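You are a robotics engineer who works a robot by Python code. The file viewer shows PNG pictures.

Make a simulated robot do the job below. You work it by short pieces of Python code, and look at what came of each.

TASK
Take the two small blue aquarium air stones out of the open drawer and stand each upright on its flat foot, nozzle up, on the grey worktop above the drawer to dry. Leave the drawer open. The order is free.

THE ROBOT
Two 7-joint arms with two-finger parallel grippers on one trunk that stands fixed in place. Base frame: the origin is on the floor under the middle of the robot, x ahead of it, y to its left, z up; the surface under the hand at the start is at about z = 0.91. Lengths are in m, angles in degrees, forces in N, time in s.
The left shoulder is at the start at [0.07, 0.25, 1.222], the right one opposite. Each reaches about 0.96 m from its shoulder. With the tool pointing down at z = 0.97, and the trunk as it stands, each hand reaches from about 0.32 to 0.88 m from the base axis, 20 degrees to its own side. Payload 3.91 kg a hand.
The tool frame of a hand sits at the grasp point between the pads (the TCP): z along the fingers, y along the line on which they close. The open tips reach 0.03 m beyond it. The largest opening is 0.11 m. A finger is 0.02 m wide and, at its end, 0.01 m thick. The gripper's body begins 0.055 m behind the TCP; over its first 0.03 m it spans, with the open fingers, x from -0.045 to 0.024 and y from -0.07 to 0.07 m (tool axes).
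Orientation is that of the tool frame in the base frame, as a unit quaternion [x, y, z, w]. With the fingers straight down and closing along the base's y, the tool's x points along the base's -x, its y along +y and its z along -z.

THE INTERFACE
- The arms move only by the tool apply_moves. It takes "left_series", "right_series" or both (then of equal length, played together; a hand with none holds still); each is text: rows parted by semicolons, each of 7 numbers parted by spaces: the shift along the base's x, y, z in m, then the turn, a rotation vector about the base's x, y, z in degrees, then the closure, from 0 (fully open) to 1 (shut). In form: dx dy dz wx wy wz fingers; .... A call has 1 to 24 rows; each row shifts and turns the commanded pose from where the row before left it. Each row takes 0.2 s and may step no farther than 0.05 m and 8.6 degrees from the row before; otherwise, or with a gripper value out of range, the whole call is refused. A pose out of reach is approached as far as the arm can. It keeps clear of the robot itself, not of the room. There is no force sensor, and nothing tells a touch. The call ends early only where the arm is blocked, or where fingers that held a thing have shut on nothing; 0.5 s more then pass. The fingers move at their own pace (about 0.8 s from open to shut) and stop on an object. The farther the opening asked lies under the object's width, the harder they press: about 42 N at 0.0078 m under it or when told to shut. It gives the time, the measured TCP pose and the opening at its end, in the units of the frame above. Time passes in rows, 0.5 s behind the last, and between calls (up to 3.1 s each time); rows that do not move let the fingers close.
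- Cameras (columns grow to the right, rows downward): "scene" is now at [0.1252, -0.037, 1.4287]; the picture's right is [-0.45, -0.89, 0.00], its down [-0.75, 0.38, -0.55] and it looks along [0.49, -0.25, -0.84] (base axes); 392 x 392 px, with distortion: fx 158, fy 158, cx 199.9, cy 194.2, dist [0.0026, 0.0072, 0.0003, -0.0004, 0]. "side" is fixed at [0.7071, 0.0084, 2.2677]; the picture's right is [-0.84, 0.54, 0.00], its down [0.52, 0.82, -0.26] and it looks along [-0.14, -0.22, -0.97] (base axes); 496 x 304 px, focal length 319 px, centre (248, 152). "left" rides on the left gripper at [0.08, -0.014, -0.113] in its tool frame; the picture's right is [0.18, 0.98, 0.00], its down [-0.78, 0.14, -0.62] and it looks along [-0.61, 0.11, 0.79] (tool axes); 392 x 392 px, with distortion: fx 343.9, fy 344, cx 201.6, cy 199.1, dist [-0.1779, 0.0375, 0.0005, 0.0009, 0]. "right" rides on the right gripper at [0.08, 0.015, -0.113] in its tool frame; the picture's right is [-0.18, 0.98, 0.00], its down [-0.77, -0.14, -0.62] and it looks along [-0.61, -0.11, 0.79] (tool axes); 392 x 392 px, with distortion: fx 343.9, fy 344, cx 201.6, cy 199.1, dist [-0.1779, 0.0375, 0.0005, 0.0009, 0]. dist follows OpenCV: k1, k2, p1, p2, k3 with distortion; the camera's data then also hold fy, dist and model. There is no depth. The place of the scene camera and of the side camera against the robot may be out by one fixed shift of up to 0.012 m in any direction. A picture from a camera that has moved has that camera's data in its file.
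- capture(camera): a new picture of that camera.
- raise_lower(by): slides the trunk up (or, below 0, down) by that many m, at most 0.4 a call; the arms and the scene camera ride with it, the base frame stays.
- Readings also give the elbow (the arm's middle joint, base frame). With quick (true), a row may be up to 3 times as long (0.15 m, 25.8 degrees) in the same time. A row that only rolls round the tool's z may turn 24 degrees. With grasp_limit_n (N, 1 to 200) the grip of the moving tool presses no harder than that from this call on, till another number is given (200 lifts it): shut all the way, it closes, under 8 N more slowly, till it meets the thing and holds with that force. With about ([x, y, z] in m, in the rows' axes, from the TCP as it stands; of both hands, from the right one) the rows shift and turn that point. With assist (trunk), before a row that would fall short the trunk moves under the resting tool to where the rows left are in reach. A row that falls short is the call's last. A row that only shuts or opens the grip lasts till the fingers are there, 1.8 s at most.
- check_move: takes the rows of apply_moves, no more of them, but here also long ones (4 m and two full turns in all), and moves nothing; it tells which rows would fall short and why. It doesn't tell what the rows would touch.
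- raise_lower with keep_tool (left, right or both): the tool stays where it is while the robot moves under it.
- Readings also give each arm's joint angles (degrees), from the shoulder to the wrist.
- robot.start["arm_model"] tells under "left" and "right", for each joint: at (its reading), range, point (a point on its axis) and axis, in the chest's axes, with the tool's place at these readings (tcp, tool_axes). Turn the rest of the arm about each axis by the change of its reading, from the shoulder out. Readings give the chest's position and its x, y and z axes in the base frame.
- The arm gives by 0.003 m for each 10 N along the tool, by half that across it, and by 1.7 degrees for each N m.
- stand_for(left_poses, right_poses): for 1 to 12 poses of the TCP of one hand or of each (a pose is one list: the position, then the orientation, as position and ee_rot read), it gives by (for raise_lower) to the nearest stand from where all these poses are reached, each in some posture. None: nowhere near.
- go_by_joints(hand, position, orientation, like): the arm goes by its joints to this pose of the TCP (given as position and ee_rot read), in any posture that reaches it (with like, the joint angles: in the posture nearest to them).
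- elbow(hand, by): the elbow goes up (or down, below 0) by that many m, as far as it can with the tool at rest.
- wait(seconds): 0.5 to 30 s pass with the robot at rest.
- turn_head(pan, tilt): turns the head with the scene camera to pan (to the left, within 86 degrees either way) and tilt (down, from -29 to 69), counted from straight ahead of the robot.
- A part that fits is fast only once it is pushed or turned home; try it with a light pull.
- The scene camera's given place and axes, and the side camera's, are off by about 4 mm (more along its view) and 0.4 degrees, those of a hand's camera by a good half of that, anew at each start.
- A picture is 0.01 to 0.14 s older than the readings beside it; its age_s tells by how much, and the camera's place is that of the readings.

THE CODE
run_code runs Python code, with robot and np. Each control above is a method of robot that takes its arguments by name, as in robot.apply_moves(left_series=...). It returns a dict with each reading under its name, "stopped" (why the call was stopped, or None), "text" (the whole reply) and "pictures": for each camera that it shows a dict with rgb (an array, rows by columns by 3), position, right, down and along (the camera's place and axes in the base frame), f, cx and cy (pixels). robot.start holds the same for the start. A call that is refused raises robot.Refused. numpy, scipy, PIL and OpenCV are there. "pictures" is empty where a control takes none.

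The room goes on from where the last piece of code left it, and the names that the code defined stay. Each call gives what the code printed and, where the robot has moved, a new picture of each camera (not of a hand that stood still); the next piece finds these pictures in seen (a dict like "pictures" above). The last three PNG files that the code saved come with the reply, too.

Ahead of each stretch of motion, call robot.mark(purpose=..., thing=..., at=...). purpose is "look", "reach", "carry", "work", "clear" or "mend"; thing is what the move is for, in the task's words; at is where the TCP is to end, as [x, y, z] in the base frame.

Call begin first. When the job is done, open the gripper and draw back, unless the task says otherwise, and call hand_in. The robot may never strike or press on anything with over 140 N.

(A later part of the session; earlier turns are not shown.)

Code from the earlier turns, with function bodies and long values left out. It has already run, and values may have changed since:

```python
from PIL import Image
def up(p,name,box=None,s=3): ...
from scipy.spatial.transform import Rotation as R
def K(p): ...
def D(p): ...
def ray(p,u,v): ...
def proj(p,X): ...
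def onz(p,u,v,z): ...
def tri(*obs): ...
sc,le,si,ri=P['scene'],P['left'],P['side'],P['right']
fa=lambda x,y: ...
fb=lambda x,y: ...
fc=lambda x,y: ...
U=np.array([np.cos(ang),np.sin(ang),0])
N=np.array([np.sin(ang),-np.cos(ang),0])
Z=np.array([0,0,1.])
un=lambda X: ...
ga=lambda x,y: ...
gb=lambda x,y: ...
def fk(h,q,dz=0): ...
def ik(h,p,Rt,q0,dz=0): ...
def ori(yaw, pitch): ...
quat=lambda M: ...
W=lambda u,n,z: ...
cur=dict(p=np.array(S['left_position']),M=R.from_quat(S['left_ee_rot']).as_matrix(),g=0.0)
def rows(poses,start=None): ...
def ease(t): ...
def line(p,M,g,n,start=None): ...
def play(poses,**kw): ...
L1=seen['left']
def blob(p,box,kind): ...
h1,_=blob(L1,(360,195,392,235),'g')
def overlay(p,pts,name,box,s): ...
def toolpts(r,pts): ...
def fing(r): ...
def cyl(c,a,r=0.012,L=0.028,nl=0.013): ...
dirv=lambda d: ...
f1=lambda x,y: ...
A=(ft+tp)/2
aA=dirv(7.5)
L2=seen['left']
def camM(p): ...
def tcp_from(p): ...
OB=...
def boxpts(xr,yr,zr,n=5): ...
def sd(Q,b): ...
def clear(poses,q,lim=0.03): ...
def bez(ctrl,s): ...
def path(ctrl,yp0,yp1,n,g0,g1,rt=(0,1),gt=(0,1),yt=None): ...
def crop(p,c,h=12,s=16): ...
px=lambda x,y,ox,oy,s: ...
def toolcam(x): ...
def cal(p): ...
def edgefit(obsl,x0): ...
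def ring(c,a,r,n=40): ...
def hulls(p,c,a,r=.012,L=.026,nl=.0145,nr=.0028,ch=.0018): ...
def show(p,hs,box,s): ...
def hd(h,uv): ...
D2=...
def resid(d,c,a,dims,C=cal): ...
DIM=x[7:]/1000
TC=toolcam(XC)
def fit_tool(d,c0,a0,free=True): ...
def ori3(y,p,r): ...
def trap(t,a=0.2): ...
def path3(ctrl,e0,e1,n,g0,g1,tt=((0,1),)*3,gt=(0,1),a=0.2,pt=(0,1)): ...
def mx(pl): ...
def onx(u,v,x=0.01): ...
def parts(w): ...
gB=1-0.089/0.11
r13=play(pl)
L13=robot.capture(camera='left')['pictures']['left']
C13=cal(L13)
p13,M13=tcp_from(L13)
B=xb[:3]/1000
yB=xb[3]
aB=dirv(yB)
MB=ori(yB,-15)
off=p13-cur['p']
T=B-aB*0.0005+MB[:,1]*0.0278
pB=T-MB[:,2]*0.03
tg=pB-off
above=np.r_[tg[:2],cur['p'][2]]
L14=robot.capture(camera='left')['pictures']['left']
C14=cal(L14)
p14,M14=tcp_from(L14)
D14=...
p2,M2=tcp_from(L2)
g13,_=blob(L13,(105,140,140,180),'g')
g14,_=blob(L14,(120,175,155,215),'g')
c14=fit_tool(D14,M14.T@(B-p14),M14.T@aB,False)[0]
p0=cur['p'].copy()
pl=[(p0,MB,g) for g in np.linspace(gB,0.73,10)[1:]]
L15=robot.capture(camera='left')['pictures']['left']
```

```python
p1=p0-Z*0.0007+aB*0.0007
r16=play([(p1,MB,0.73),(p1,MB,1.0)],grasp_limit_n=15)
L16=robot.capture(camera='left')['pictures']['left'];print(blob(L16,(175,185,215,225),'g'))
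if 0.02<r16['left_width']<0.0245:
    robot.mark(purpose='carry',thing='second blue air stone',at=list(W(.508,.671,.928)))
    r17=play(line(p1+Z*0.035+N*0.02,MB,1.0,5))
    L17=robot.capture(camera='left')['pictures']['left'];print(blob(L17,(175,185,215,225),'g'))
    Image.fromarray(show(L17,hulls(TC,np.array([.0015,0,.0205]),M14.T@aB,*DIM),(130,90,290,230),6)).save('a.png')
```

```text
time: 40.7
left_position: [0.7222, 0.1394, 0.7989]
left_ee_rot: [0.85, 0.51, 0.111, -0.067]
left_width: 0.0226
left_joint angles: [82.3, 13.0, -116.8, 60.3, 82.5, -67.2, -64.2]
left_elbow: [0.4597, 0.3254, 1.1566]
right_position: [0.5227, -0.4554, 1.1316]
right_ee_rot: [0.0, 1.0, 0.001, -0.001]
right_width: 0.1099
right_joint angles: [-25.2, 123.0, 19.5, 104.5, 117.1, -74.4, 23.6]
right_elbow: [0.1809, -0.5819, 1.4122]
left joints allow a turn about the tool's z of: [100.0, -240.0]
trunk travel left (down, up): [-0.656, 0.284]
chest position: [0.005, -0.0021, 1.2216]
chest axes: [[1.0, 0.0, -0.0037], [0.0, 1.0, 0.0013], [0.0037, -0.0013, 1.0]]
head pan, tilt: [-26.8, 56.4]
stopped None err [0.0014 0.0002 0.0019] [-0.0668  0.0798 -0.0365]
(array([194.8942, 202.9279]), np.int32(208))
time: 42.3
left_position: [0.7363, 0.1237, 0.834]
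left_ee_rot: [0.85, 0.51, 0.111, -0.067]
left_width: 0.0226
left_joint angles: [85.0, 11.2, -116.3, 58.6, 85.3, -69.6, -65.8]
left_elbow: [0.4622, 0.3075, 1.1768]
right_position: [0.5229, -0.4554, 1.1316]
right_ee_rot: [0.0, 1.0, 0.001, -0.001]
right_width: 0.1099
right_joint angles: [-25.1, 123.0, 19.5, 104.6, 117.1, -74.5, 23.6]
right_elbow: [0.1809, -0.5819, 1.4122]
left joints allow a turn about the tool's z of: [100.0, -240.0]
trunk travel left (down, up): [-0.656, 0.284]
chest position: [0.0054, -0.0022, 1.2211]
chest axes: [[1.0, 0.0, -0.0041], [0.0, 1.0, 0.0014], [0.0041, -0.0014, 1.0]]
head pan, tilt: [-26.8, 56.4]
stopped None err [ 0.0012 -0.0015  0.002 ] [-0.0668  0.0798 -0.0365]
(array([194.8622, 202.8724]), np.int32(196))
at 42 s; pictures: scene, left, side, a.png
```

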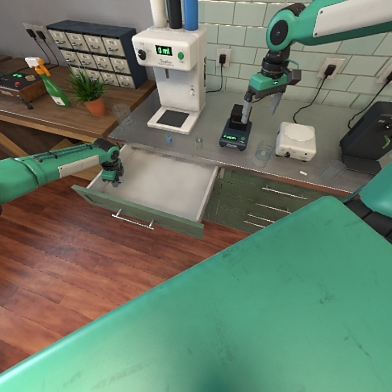

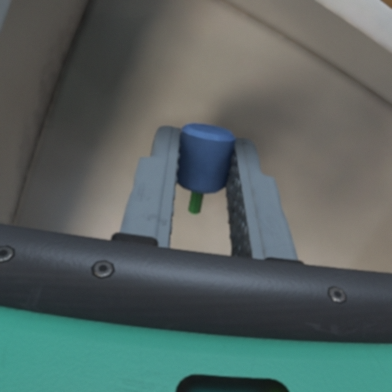

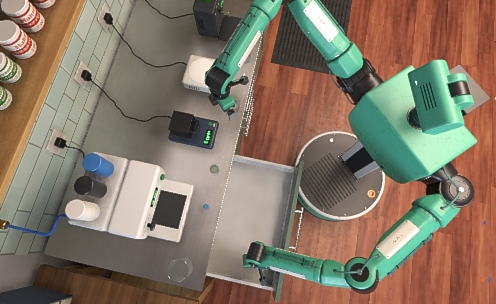

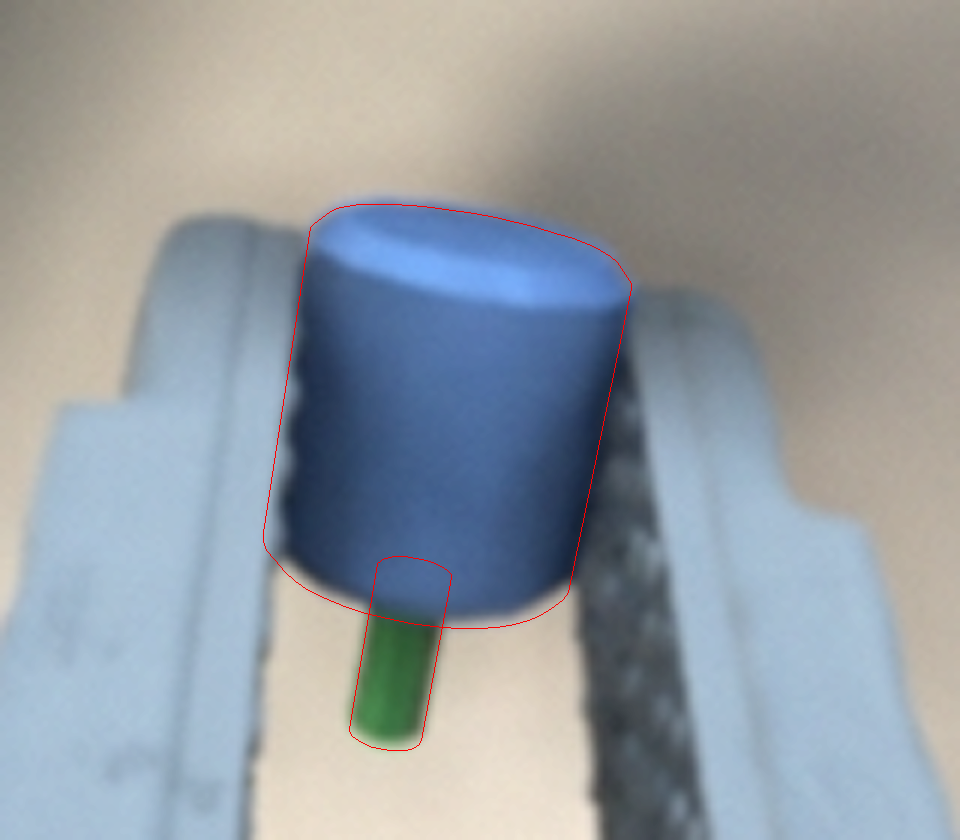

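```python
cB=np.array([.002,0,.021]);axB=MB.T@aB
MP=ori(-34,75);print(MP@axB)
PB=W(.51,.690,.9097+.0128)-MP@cB;hov=PB+Z*0.035
pl=path3([cur['p'],cur['p']+Z*0.11+N*0.03,hov+Z*0.06-N*0.17+U*.02,hov+Z*.02-N*.03,hov],(yB,-15,0),(-34,75,0),24,1,1,tt=((0.04,.9),(0.1,1),(0,1)),a=0.2)
print(mx(pl));clear(pl+[(PB,MP,1),(PB,MP,.58)],r17['left_joint angles'])
print(robot.check_move(left_series=rows(pl))['text'],robot.check_move(left_series=rows(pl[1:]+[(PB,MP,1)]))['text'])
```

```text
[-0. -0.  1.]
(np.float64(0.02127969454667994), np.float64(7.280633951834139))
0 [0.605 0.437 0.834] [  85.   11. -116.   57.   85.  -70.  -67.] 0.0 (0.037, 'body', 'green')
1 [0.604 0.439 0.841] [  85.   10. -116.   57.   86.  -70.  -66.] 0.0 (0.041, 'body', 'green')
2 [0.604 0.442 0.853] [  86.   10. -115.   57.   87.  -72.  -65.] 0.0 (0.049, 'body', 'green')
3 [0.601 0.447 0.869] [  87.   10. -114.   56.   89.  -73.  -63.] 0.0 (0.052, 'fing', 'leftwall')
4 [0.597 0.454 0.888] [  88.   10. -112.   55.   91.  -75.  -61.] 0.0 (0.057, 'fing', 'leftwall')
5 [0.592 0.462 0.907] [  88.   10. -110.   54.   94.  -76.  -58.] 0.0 (0.068, 'fing', 'leftwall')
6 [0.585 0.471 0.924] [  89.   11. -107.   54.   97.  -76.  -55.] 0.0 (0.082, 'fing', 'leftwall')
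7 [0.577 0.481 0.939] [  89.   11. -105.   54.  100.  -75.  -51.] 0.0 (0.097, 'fing', 'leftwall')
8 [0.569 0.493 0.952] [  89.   12. -102.   54.  102.  -74.  -47.] 0.0 (0.111, 'fing', 'top')
9 [0.561 0.505 0.963] [  88.   13. -100.   55.  104.  -71.  -43.] 0.0 (0.1, 'fing', 'top')
10 [0.552 0.519 0.972] [ 88.  13. -98.  57. 105. -66. -38.] 0.0 (0.09, 'fing', 'top')
11 [0.545 0.534 0.978] [ 88.  14. -97.  58. 105. -62. -32.] 0.0 (0.08, 'fing', 'top')
12 [0.537 0.549 0.983] [ 87.  14. -96.  60. 104. -56. -26.] 0.0 (0.072, 'fing', 'top')
13 [0.53  0.565 0.986] [ 86.  14. -96.  61. 101. -49. -20.] 0.0 (0.066, 'fing', 'top')
14 [0.524 0.582 0.987] [ 86.  14. -97.  63.  98. -42. -12.] 0.0 (0.057, 'fing', 'top')
15 [0.519 0.599 0.986] [ 86.  13. -98.  64.  92. -35.  -2.] 0.0 (0.05, 'fing', 'top')
16 [0.515 0.615 0.984] [  85.   12. -100.   64.   82.  -29.   11.] 0.0 (0.047, 'fing', 'top')
17 [0.511 0.63  0.981] [ 82.  11. -97.  64.  64. -26.  27.] 0.0 (0.046, 'fing', 'top')
18 [0.509 0.644 0.977] [ 77.  10. -91.  63.  47. -26.  39.] 0.0 (0.043, 'fing', 'top')
19 [0.507 0.656 0.972] [ 72.   8. -84.  61.  32. -25.  46.] 0.0 (0.041, 'fing', 'top')
20 [0.507 0.663 0.969] [ 67.   6. -79.  60.  21. -24.  49.] 0.0 (0.04, 'fing', 'top')
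21 [0.506 0.668 0.967] [ 65.   5. -75.  58.  14. -22.  51.] 0.0 (0.038, 'fing', 'top')
22 [0.506 0.67  0.965] [ 63.   5. -73.  58.  10. -20.  52.] 0.0 (0.038, 'fing', 'top')
23 [0.506 0.671 0.965] [ 62.   4. -72.  57.   9. -19.  52.] 0.0 (0.038, 'fing', 'top')
24 [0.506 0.671 0.93 ] [ 59.   3. -70.  53.   5. -16.  52.] 0.0 [(0.003, 'fing', 'top'), (0.012, 'body', 'top')]
25 [0.506 0.671 0.93 ] [ 59.   3. -70.  53.   5. -16.  52.] 0.0 [(0.003, 'fing', 'top'), (0.012, 'body', 'top')]
every row is in reach every row is in reach
at 42 s; pictures: scene, side
```

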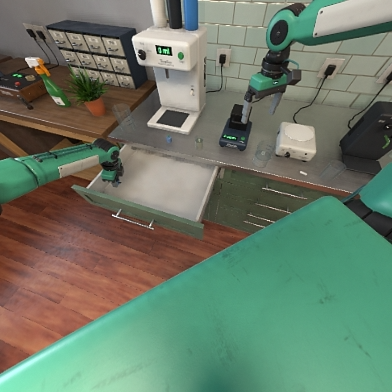

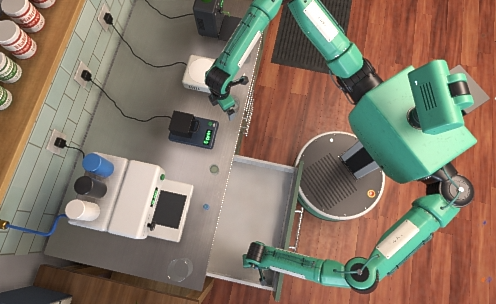

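```python
robot.mark(purpose='carry',thing='second blue air stone',at=list(PB))
r18=play(pl)
L18=robot.capture(camera='left')['pictures']['left'];print(blob(L18,(175,185,215,225),'g'))
C18=cal(L18);p18,M18=tcp_from(L18);print(p18-cur['p'])
hs=hulls(C18,W(.4214,.6914,.9227),Z,*DIM)+[proj(C18,[W(u,.629,.91) for u in np.r_[np.linspace(.42,.58,9),np.linspace(.58,.42,9)]])]
Image.fromarray(show(L18,hs,(0,0,392,280),3)).save('a.png')
```

```text
time: 47.4
left_position: [0.8357, -0.1099, 0.967]
left_ee_rot: [0.232, 0.759, -0.179, 0.582]
left_width: 0.0226
left_joint angles: [65.1, 5.9, -77.2, 58.9, 6.3, -19.8, 60.5]
left_elbow: [0.4374, 0.2718, 1.0575]
right_position: [0.5229, -0.4554, 1.1316]
right_ee_rot: [0.0, 1.0, 0.001, -0.001]
right_width: 0.1099
right_joint angles: [-25.3, 123.0, 19.5, 104.6, 117.0, -74.3, 23.7]
right_elbow: [0.1835, -0.5804, 1.4179]
left joints allow a turn about the tool's z of: [330.0, -150.0]
trunk travel left (down, up): [-0.656, 0.284]
chest position: [0.0054, -0.0019, 1.2218]
chest axes: [[1.0, 0.0, -0.004], [0.0, 1.0, 0.0017], [0.004, -0.0017, 1.0]]
head pan, tilt: [-26.8, 56.4]
stopped None err [ 0.0025 -0.0008  0.0021] [-0.0745  0.0609 -0.0667]
(array([194.9908, 203.2304]), np.int32(217))
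[ 0.0018 -0.0011  0.0007]
at 47 s; pictures: scene, left, side, a.png
```

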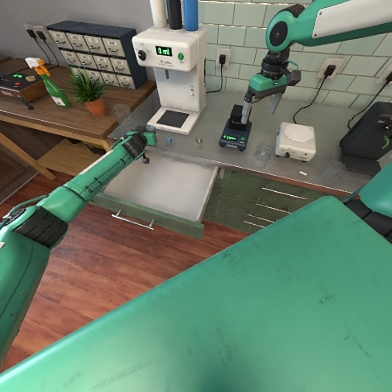

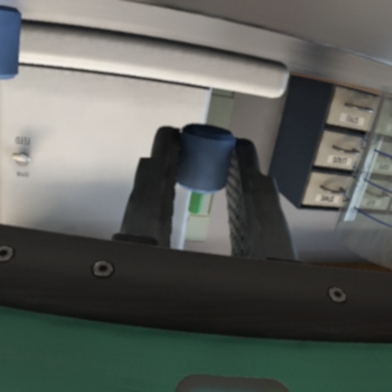

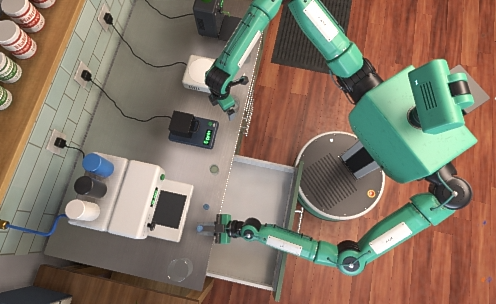

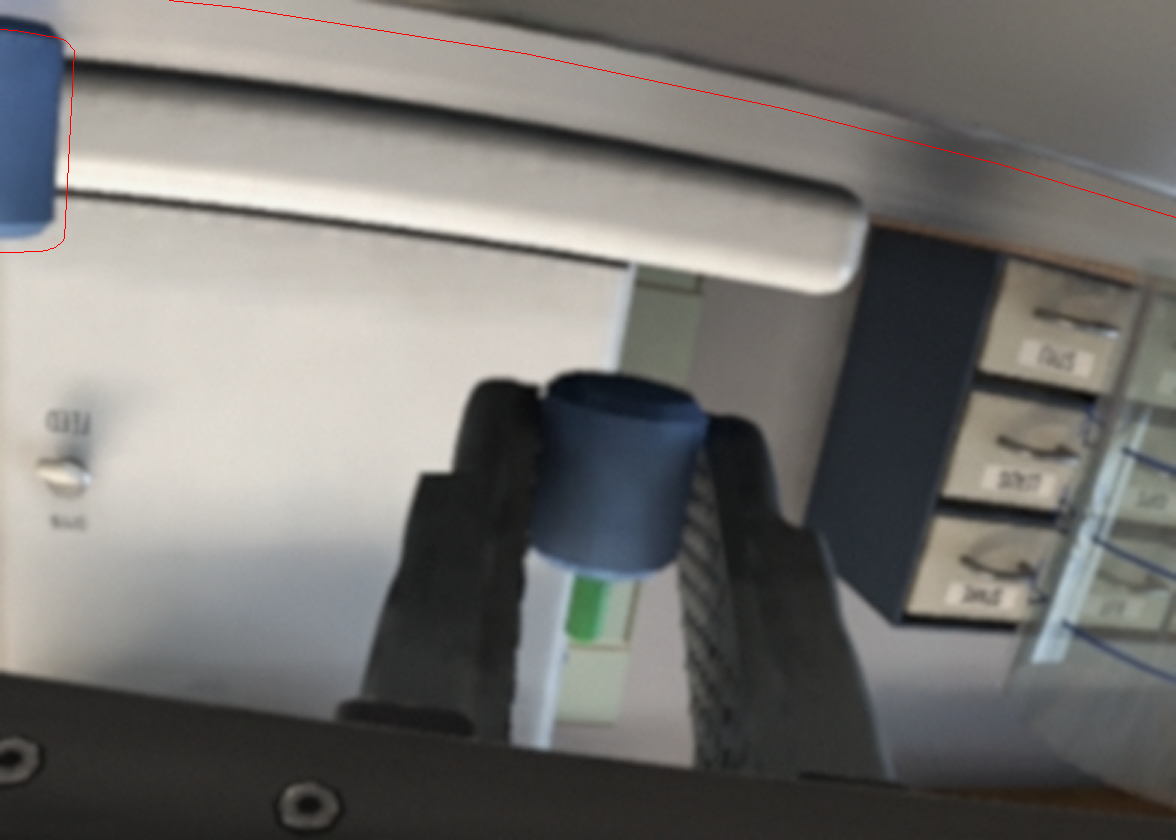

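```python
def onn(p,u,v,n):
    o,d=ray(p,u,v);return o+d*(n-o@N)/(d@N)
zs=[onn(C18,*px(*q,0,0,3),.629)[2] for q in[(420,10),(600,47),(800,90),(1000,140)]];print(zs)
foot=p18+M18@(cB-axB*.0128);gap=foot[2]-np.mean(zs);print(un(foot),gap)
assert 0.033<gap<0.04
tg=cur['p']-Z*(gap+0.0008)
robot.mark(purpose='carry',thing='second blue air stone',at=list(tg))
r19=play(path3([cur['p'],tg+Z*0.01,tg],(-34,75,0),(-34,75,0),7,1,1,a=0.4))
L19=robot.capture(camera='left')['pictures']['left'];print(blob(L19,(175,185,215,225),'g'))
p19,M19=tcp_from(L19);print(p19-cur['p'],R.from_matrix(M19@cur['M'].T).as_rotvec(degrees=True),un(p19+M19@(cB-axB*.0128)))
up(L19,'a.png',(0,50,392,280),3)
```

```text
[np.float64(0.9083554598812896), np.float64(0.9085632544526949), np.float64(0.908403706142178), np.float64(0.9081387087507389)]
[0.5104 0.692  0.9453] 0.03695507895530026
time: 49.0
left_position: [0.8339, -0.1081, 0.9293]
left_ee_rot: [0.232, 0.758, -0.179, 0.582]
left_width: 0.0226
left_joint angles: [61.5, 4.2, -75.0, 55.0, 0.4, -16.7, 62.1]
left_elbow: [0.4254, 0.2621, 1.0346]
right_position: [0.5227, -0.4552, 1.1317]
right_ee_rot: [0.0, 1.0, 0.001, -0.001]
right_width: 0.1099
right_joint angles: [-25.3, 123.0, 19.5, 104.6, 117.1, -74.4, 23.7]
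right_elbow: [0.1804, -0.5821, 1.4174]
left joints allow a turn about the tool's z of: [330.0, -150.0]
trunk travel left (down, up): [-0.656, 0.284]
chest position: [0.0059, -0.0015, 1.2216]
chest axes: [[1.0, 0.0001, -0.0038], [-0.0001, 1.0, 0.0016], [0.0038, -0.0016, 1.0]]
head pan, tilt: [-26.8, 56.4]
stopped None err [0.0007 0.001  0.0022] [-0.095  -0.0058 -0.0933]
(array([195.0097, 203.2802]), np.int32(207))
[ 0.0005 -0.0007  0.0021] [ 0.0098 -0.0183 -0.1465] [0.5098 0.6908 0.9091]
at 49 s; pictures: scene, left, side, a.png
```

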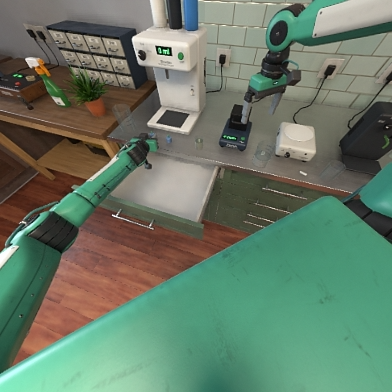

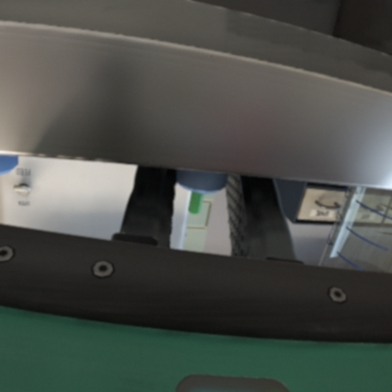

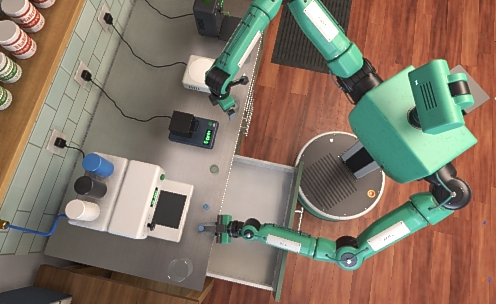

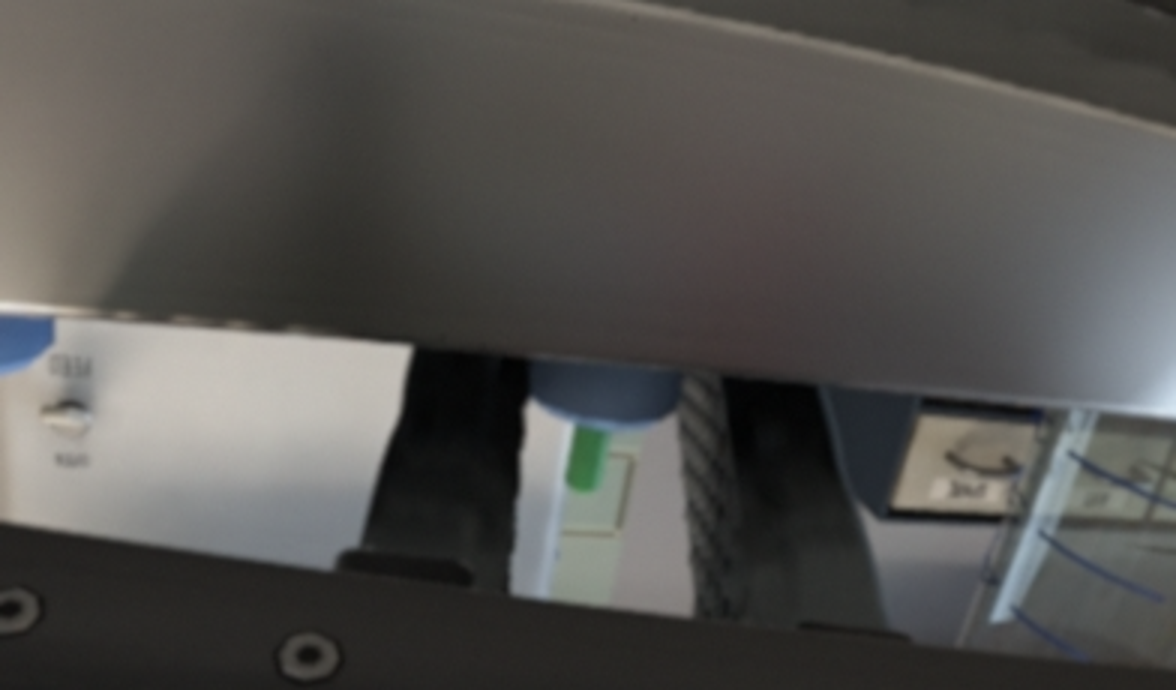

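```python
C19=cal(L19);zs=[onn(C19,*px(*q,0,50,3),.629)[2] for q in[(200,322),(400,343),(860,388)]];print(zs)
assert abs(np.mean(zs)-0.9091)<0.002
p0=cur['p'].copy();back=p0-dirv(-34)*0.11+Z*0.10
robot.mark(purpose='clear',thing='second blue air stone',at=list(back))
pl=[(p0,MP,0.76),(p0,MP,0.58)]+path3([p0,p0-dirv(-34)*0.055+Z*0.03,back],(-34,75,0),(-34,62,0),9,.58,.4,tt=((.3,1),)*3,a=0.4)
clear(pl,r19['left_joint angles'])
r20=play(pl)
```

```text
[np.float64(0.9073146506115121), np.float64(0.9076655749777046), np.float64(0.9078442030488764)]
0 [0.506 0.671 0.927] [ 61.   3. -75.  53.  -0. -16.  62.] 0.0 [(-0.0, 'fing', 'top'), (0.01, 'body', 'top')]
1 [0.506 0.671 0.927] [ 61.   3. -75.  53.  -0. -16.  62.] 0.0 [(-0.0, 'fing', 'top'), (0.01, 'body', 'top')]
2 [0.506 0.668 0.929] [ 61.   4. -75.  54.   0. -16.  62.] 0.0 [(0.002, 'fing', 'top'), (0.012, 'body', 'top')]
3 [0.504 0.659 0.934] [ 61.   5. -75.  57.   1. -18.  62.] 0.0 [(0.007, 'fing', 'top'), (0.022, 'body', 'top')]
4 [0.502 0.646 0.943] [ 61.   8. -76.  63.   1. -21.  62.] 0.0 [(0.016, 'fing', 'top')]
5 [0.498 0.627 0.958] [ 62.  12. -77.  70.   5. -25.  61.] 0.0 (0.031, 'fing', 'top')
6 [0.494 0.606 0.977] [ 65.  15. -80.  76.  11. -30.  60.] 0.0 (0.048, 'fing', 'stoneA')
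7 [0.491 0.587 0.997] [ 69.  18. -82.  82.  18. -35.  58.] 0.0 (0.067, 'fing', 'top')
8 [0.488 0.574 1.013] [ 72.  20. -83.  86.  25. -38.  56.] 0.0 (0.085, 'fing', 'top')
9 [0.487 0.565 1.024] [ 74.  21. -84.  88.  29. -41.  54.] 0.0 (0.097, 'fing', 'top')
10 [0.486 0.562 1.027] [ 75.  21. -84.  88.  30. -41.  54.] 0.0 (0.102, 'fing', 'top')
time: 51.9
left_position: [0.7445, -0.0458, 1.0304]
left_ee_rot: [0.248, 0.82, -0.153, 0.493]
left_width: 0.0653
left_joint angles: [76.4, 22.2, -85.8, 89.4, 30.5, -41.2, 55.9]
left_elbow: [0.4366, 0.3834, 1.1331]
right_position: [0.523, -0.4553, 1.1315]
right_ee_rot: [0.0, 1.0, 0.001, -0.001]
right_width: 0.1099
right_joint angles: [-25.3, 123.0, 19.6, 104.5, 117.1, -74.4, 23.6]
right_elbow: [0.1802, -0.5833, 1.4129]
left joints allow a turn about the tool's z of: [320.0, -180.0]
trunk travel left (down, up): [-0.656, 0.284]
chest position: [0.006, -0.0012, 1.2211]
chest axes: [[1.0, 0.0, -0.0039], [0.0, 1.0, 0.0013], [0.0039, -0.0013, 1.0]]
head pan, tilt: [-26.8, 56.4]
stopped None err [0.0025 0.0018 0.0033] [-0.3829  0.0868  0.1251]
at 52 s; pictures: scene, left, side
```

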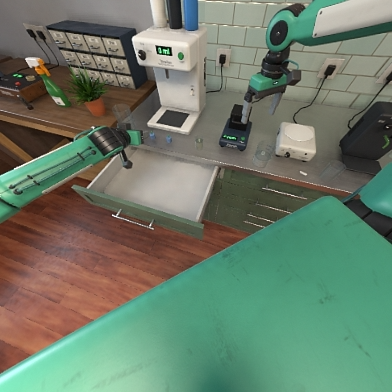

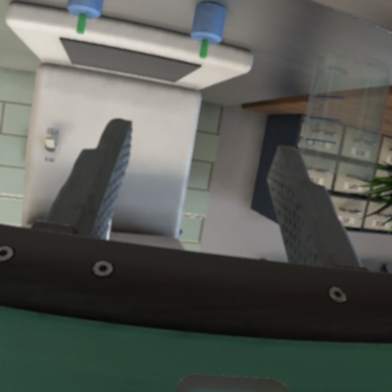

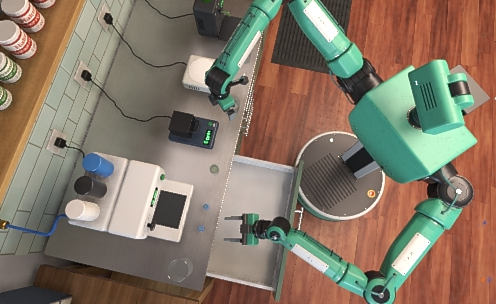

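```python
L20=seen['left'];C20=cal(L20)
hs=hulls(C20,W(.4205,.6914,.9215),Z,*DIM)+hulls(C20,W(.5098,.6908,.9215),Z,*DIM)
Image.fromarray(show(L20,hs,(40,0,280,90),5)[::-1,::-1]).save('a.png')
up(dict(rgb=np.hstack([si['rgb'][100:304,140:320],seen['side']['rgb'][100:304,140:320]])),'b.png',None,4)
up(seen['scene'],'c.png',(60,80,280,250),5)
```

```text
at 52 s; pictures: a.png, b.png, c.png
```

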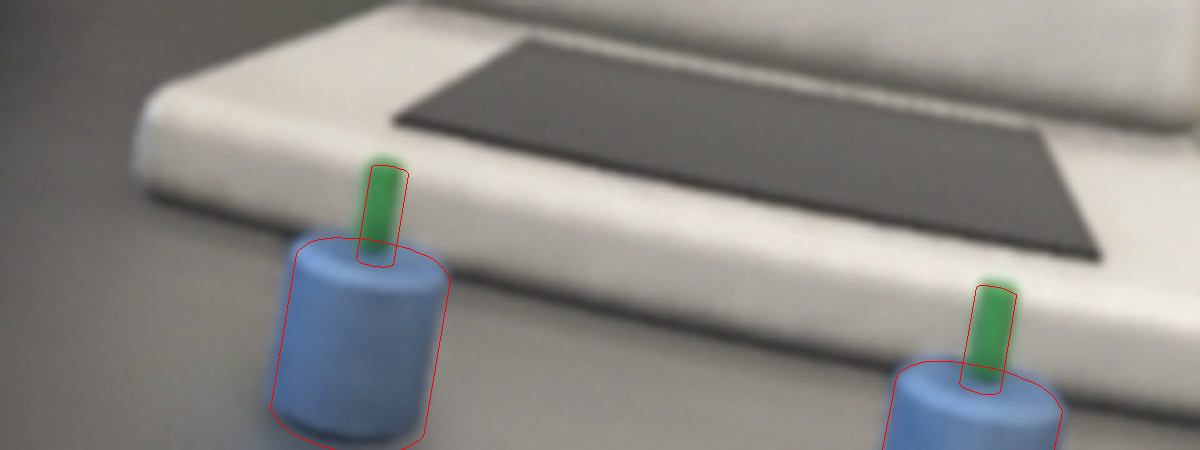

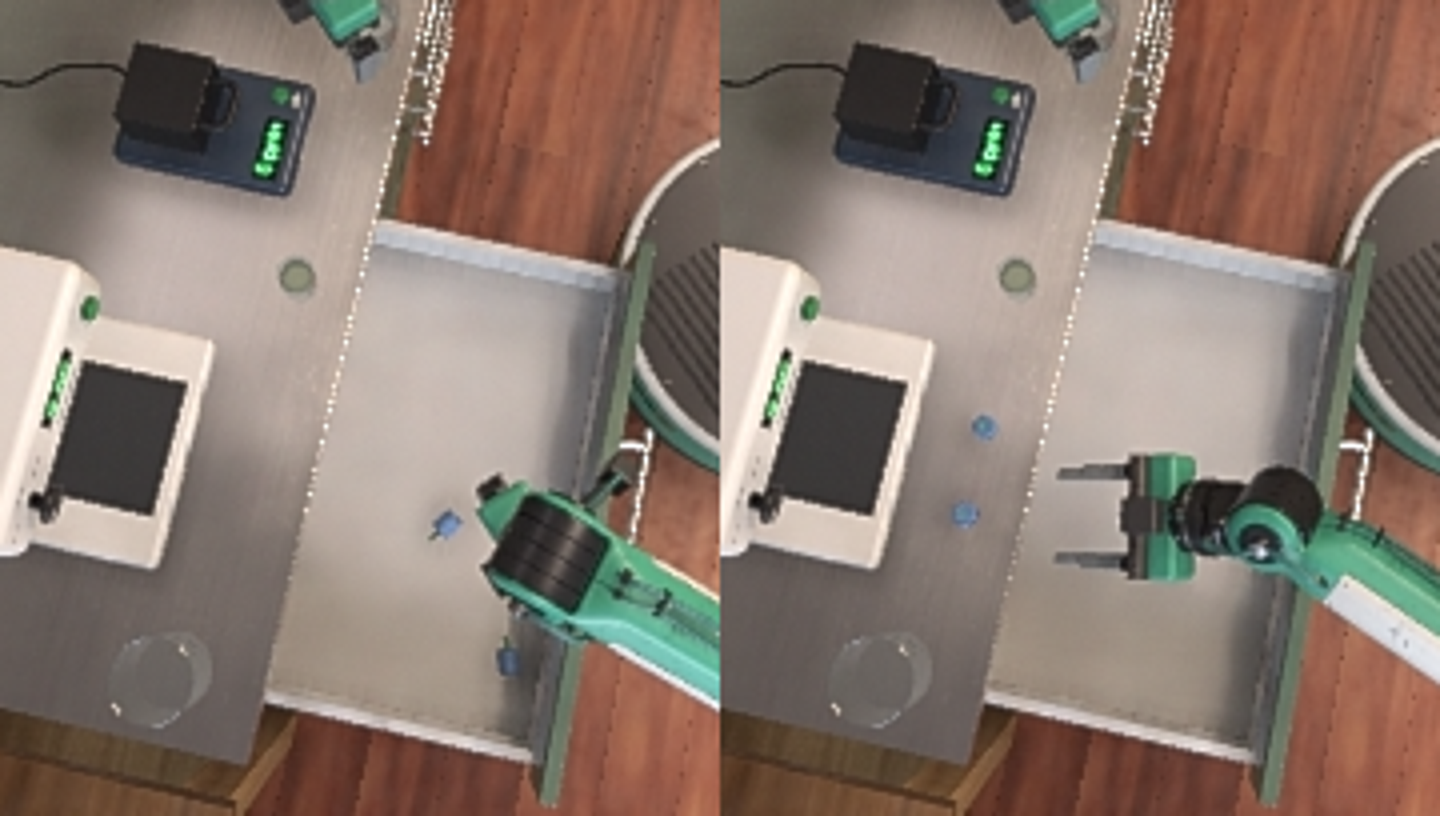

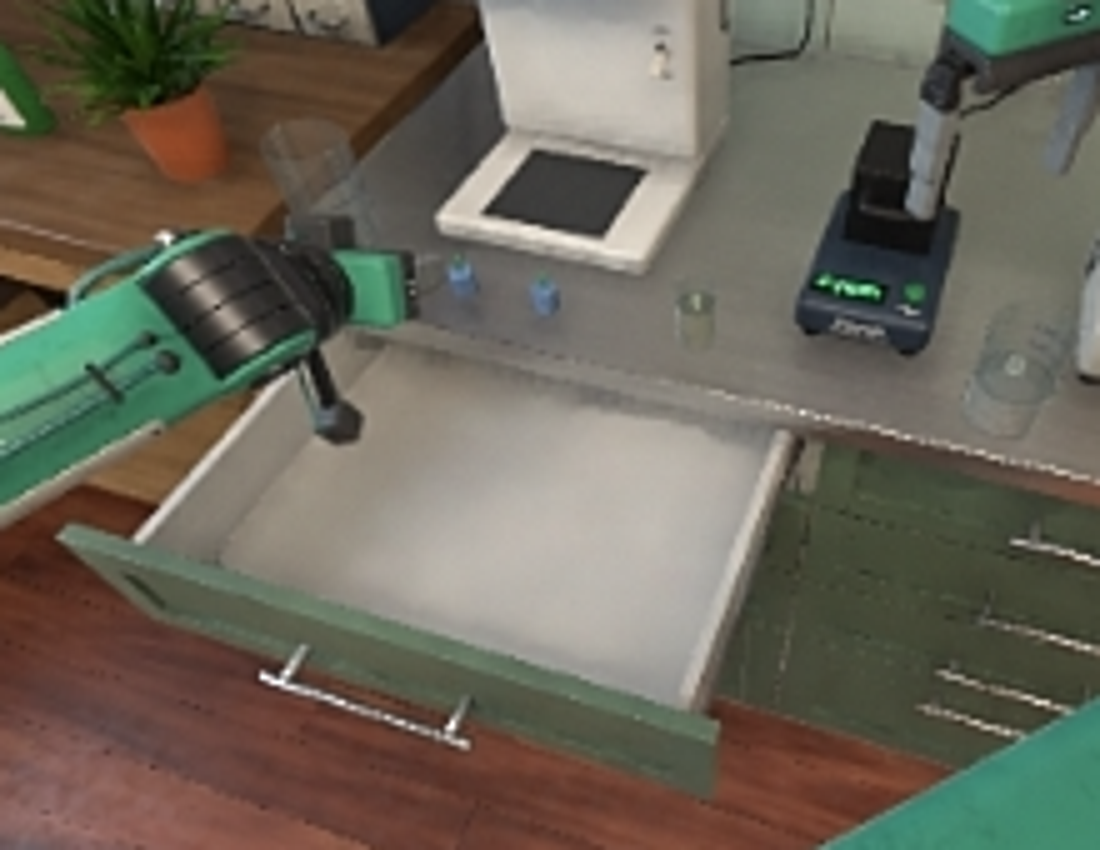

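Request:
hand_in()

```text
Handed in.
```

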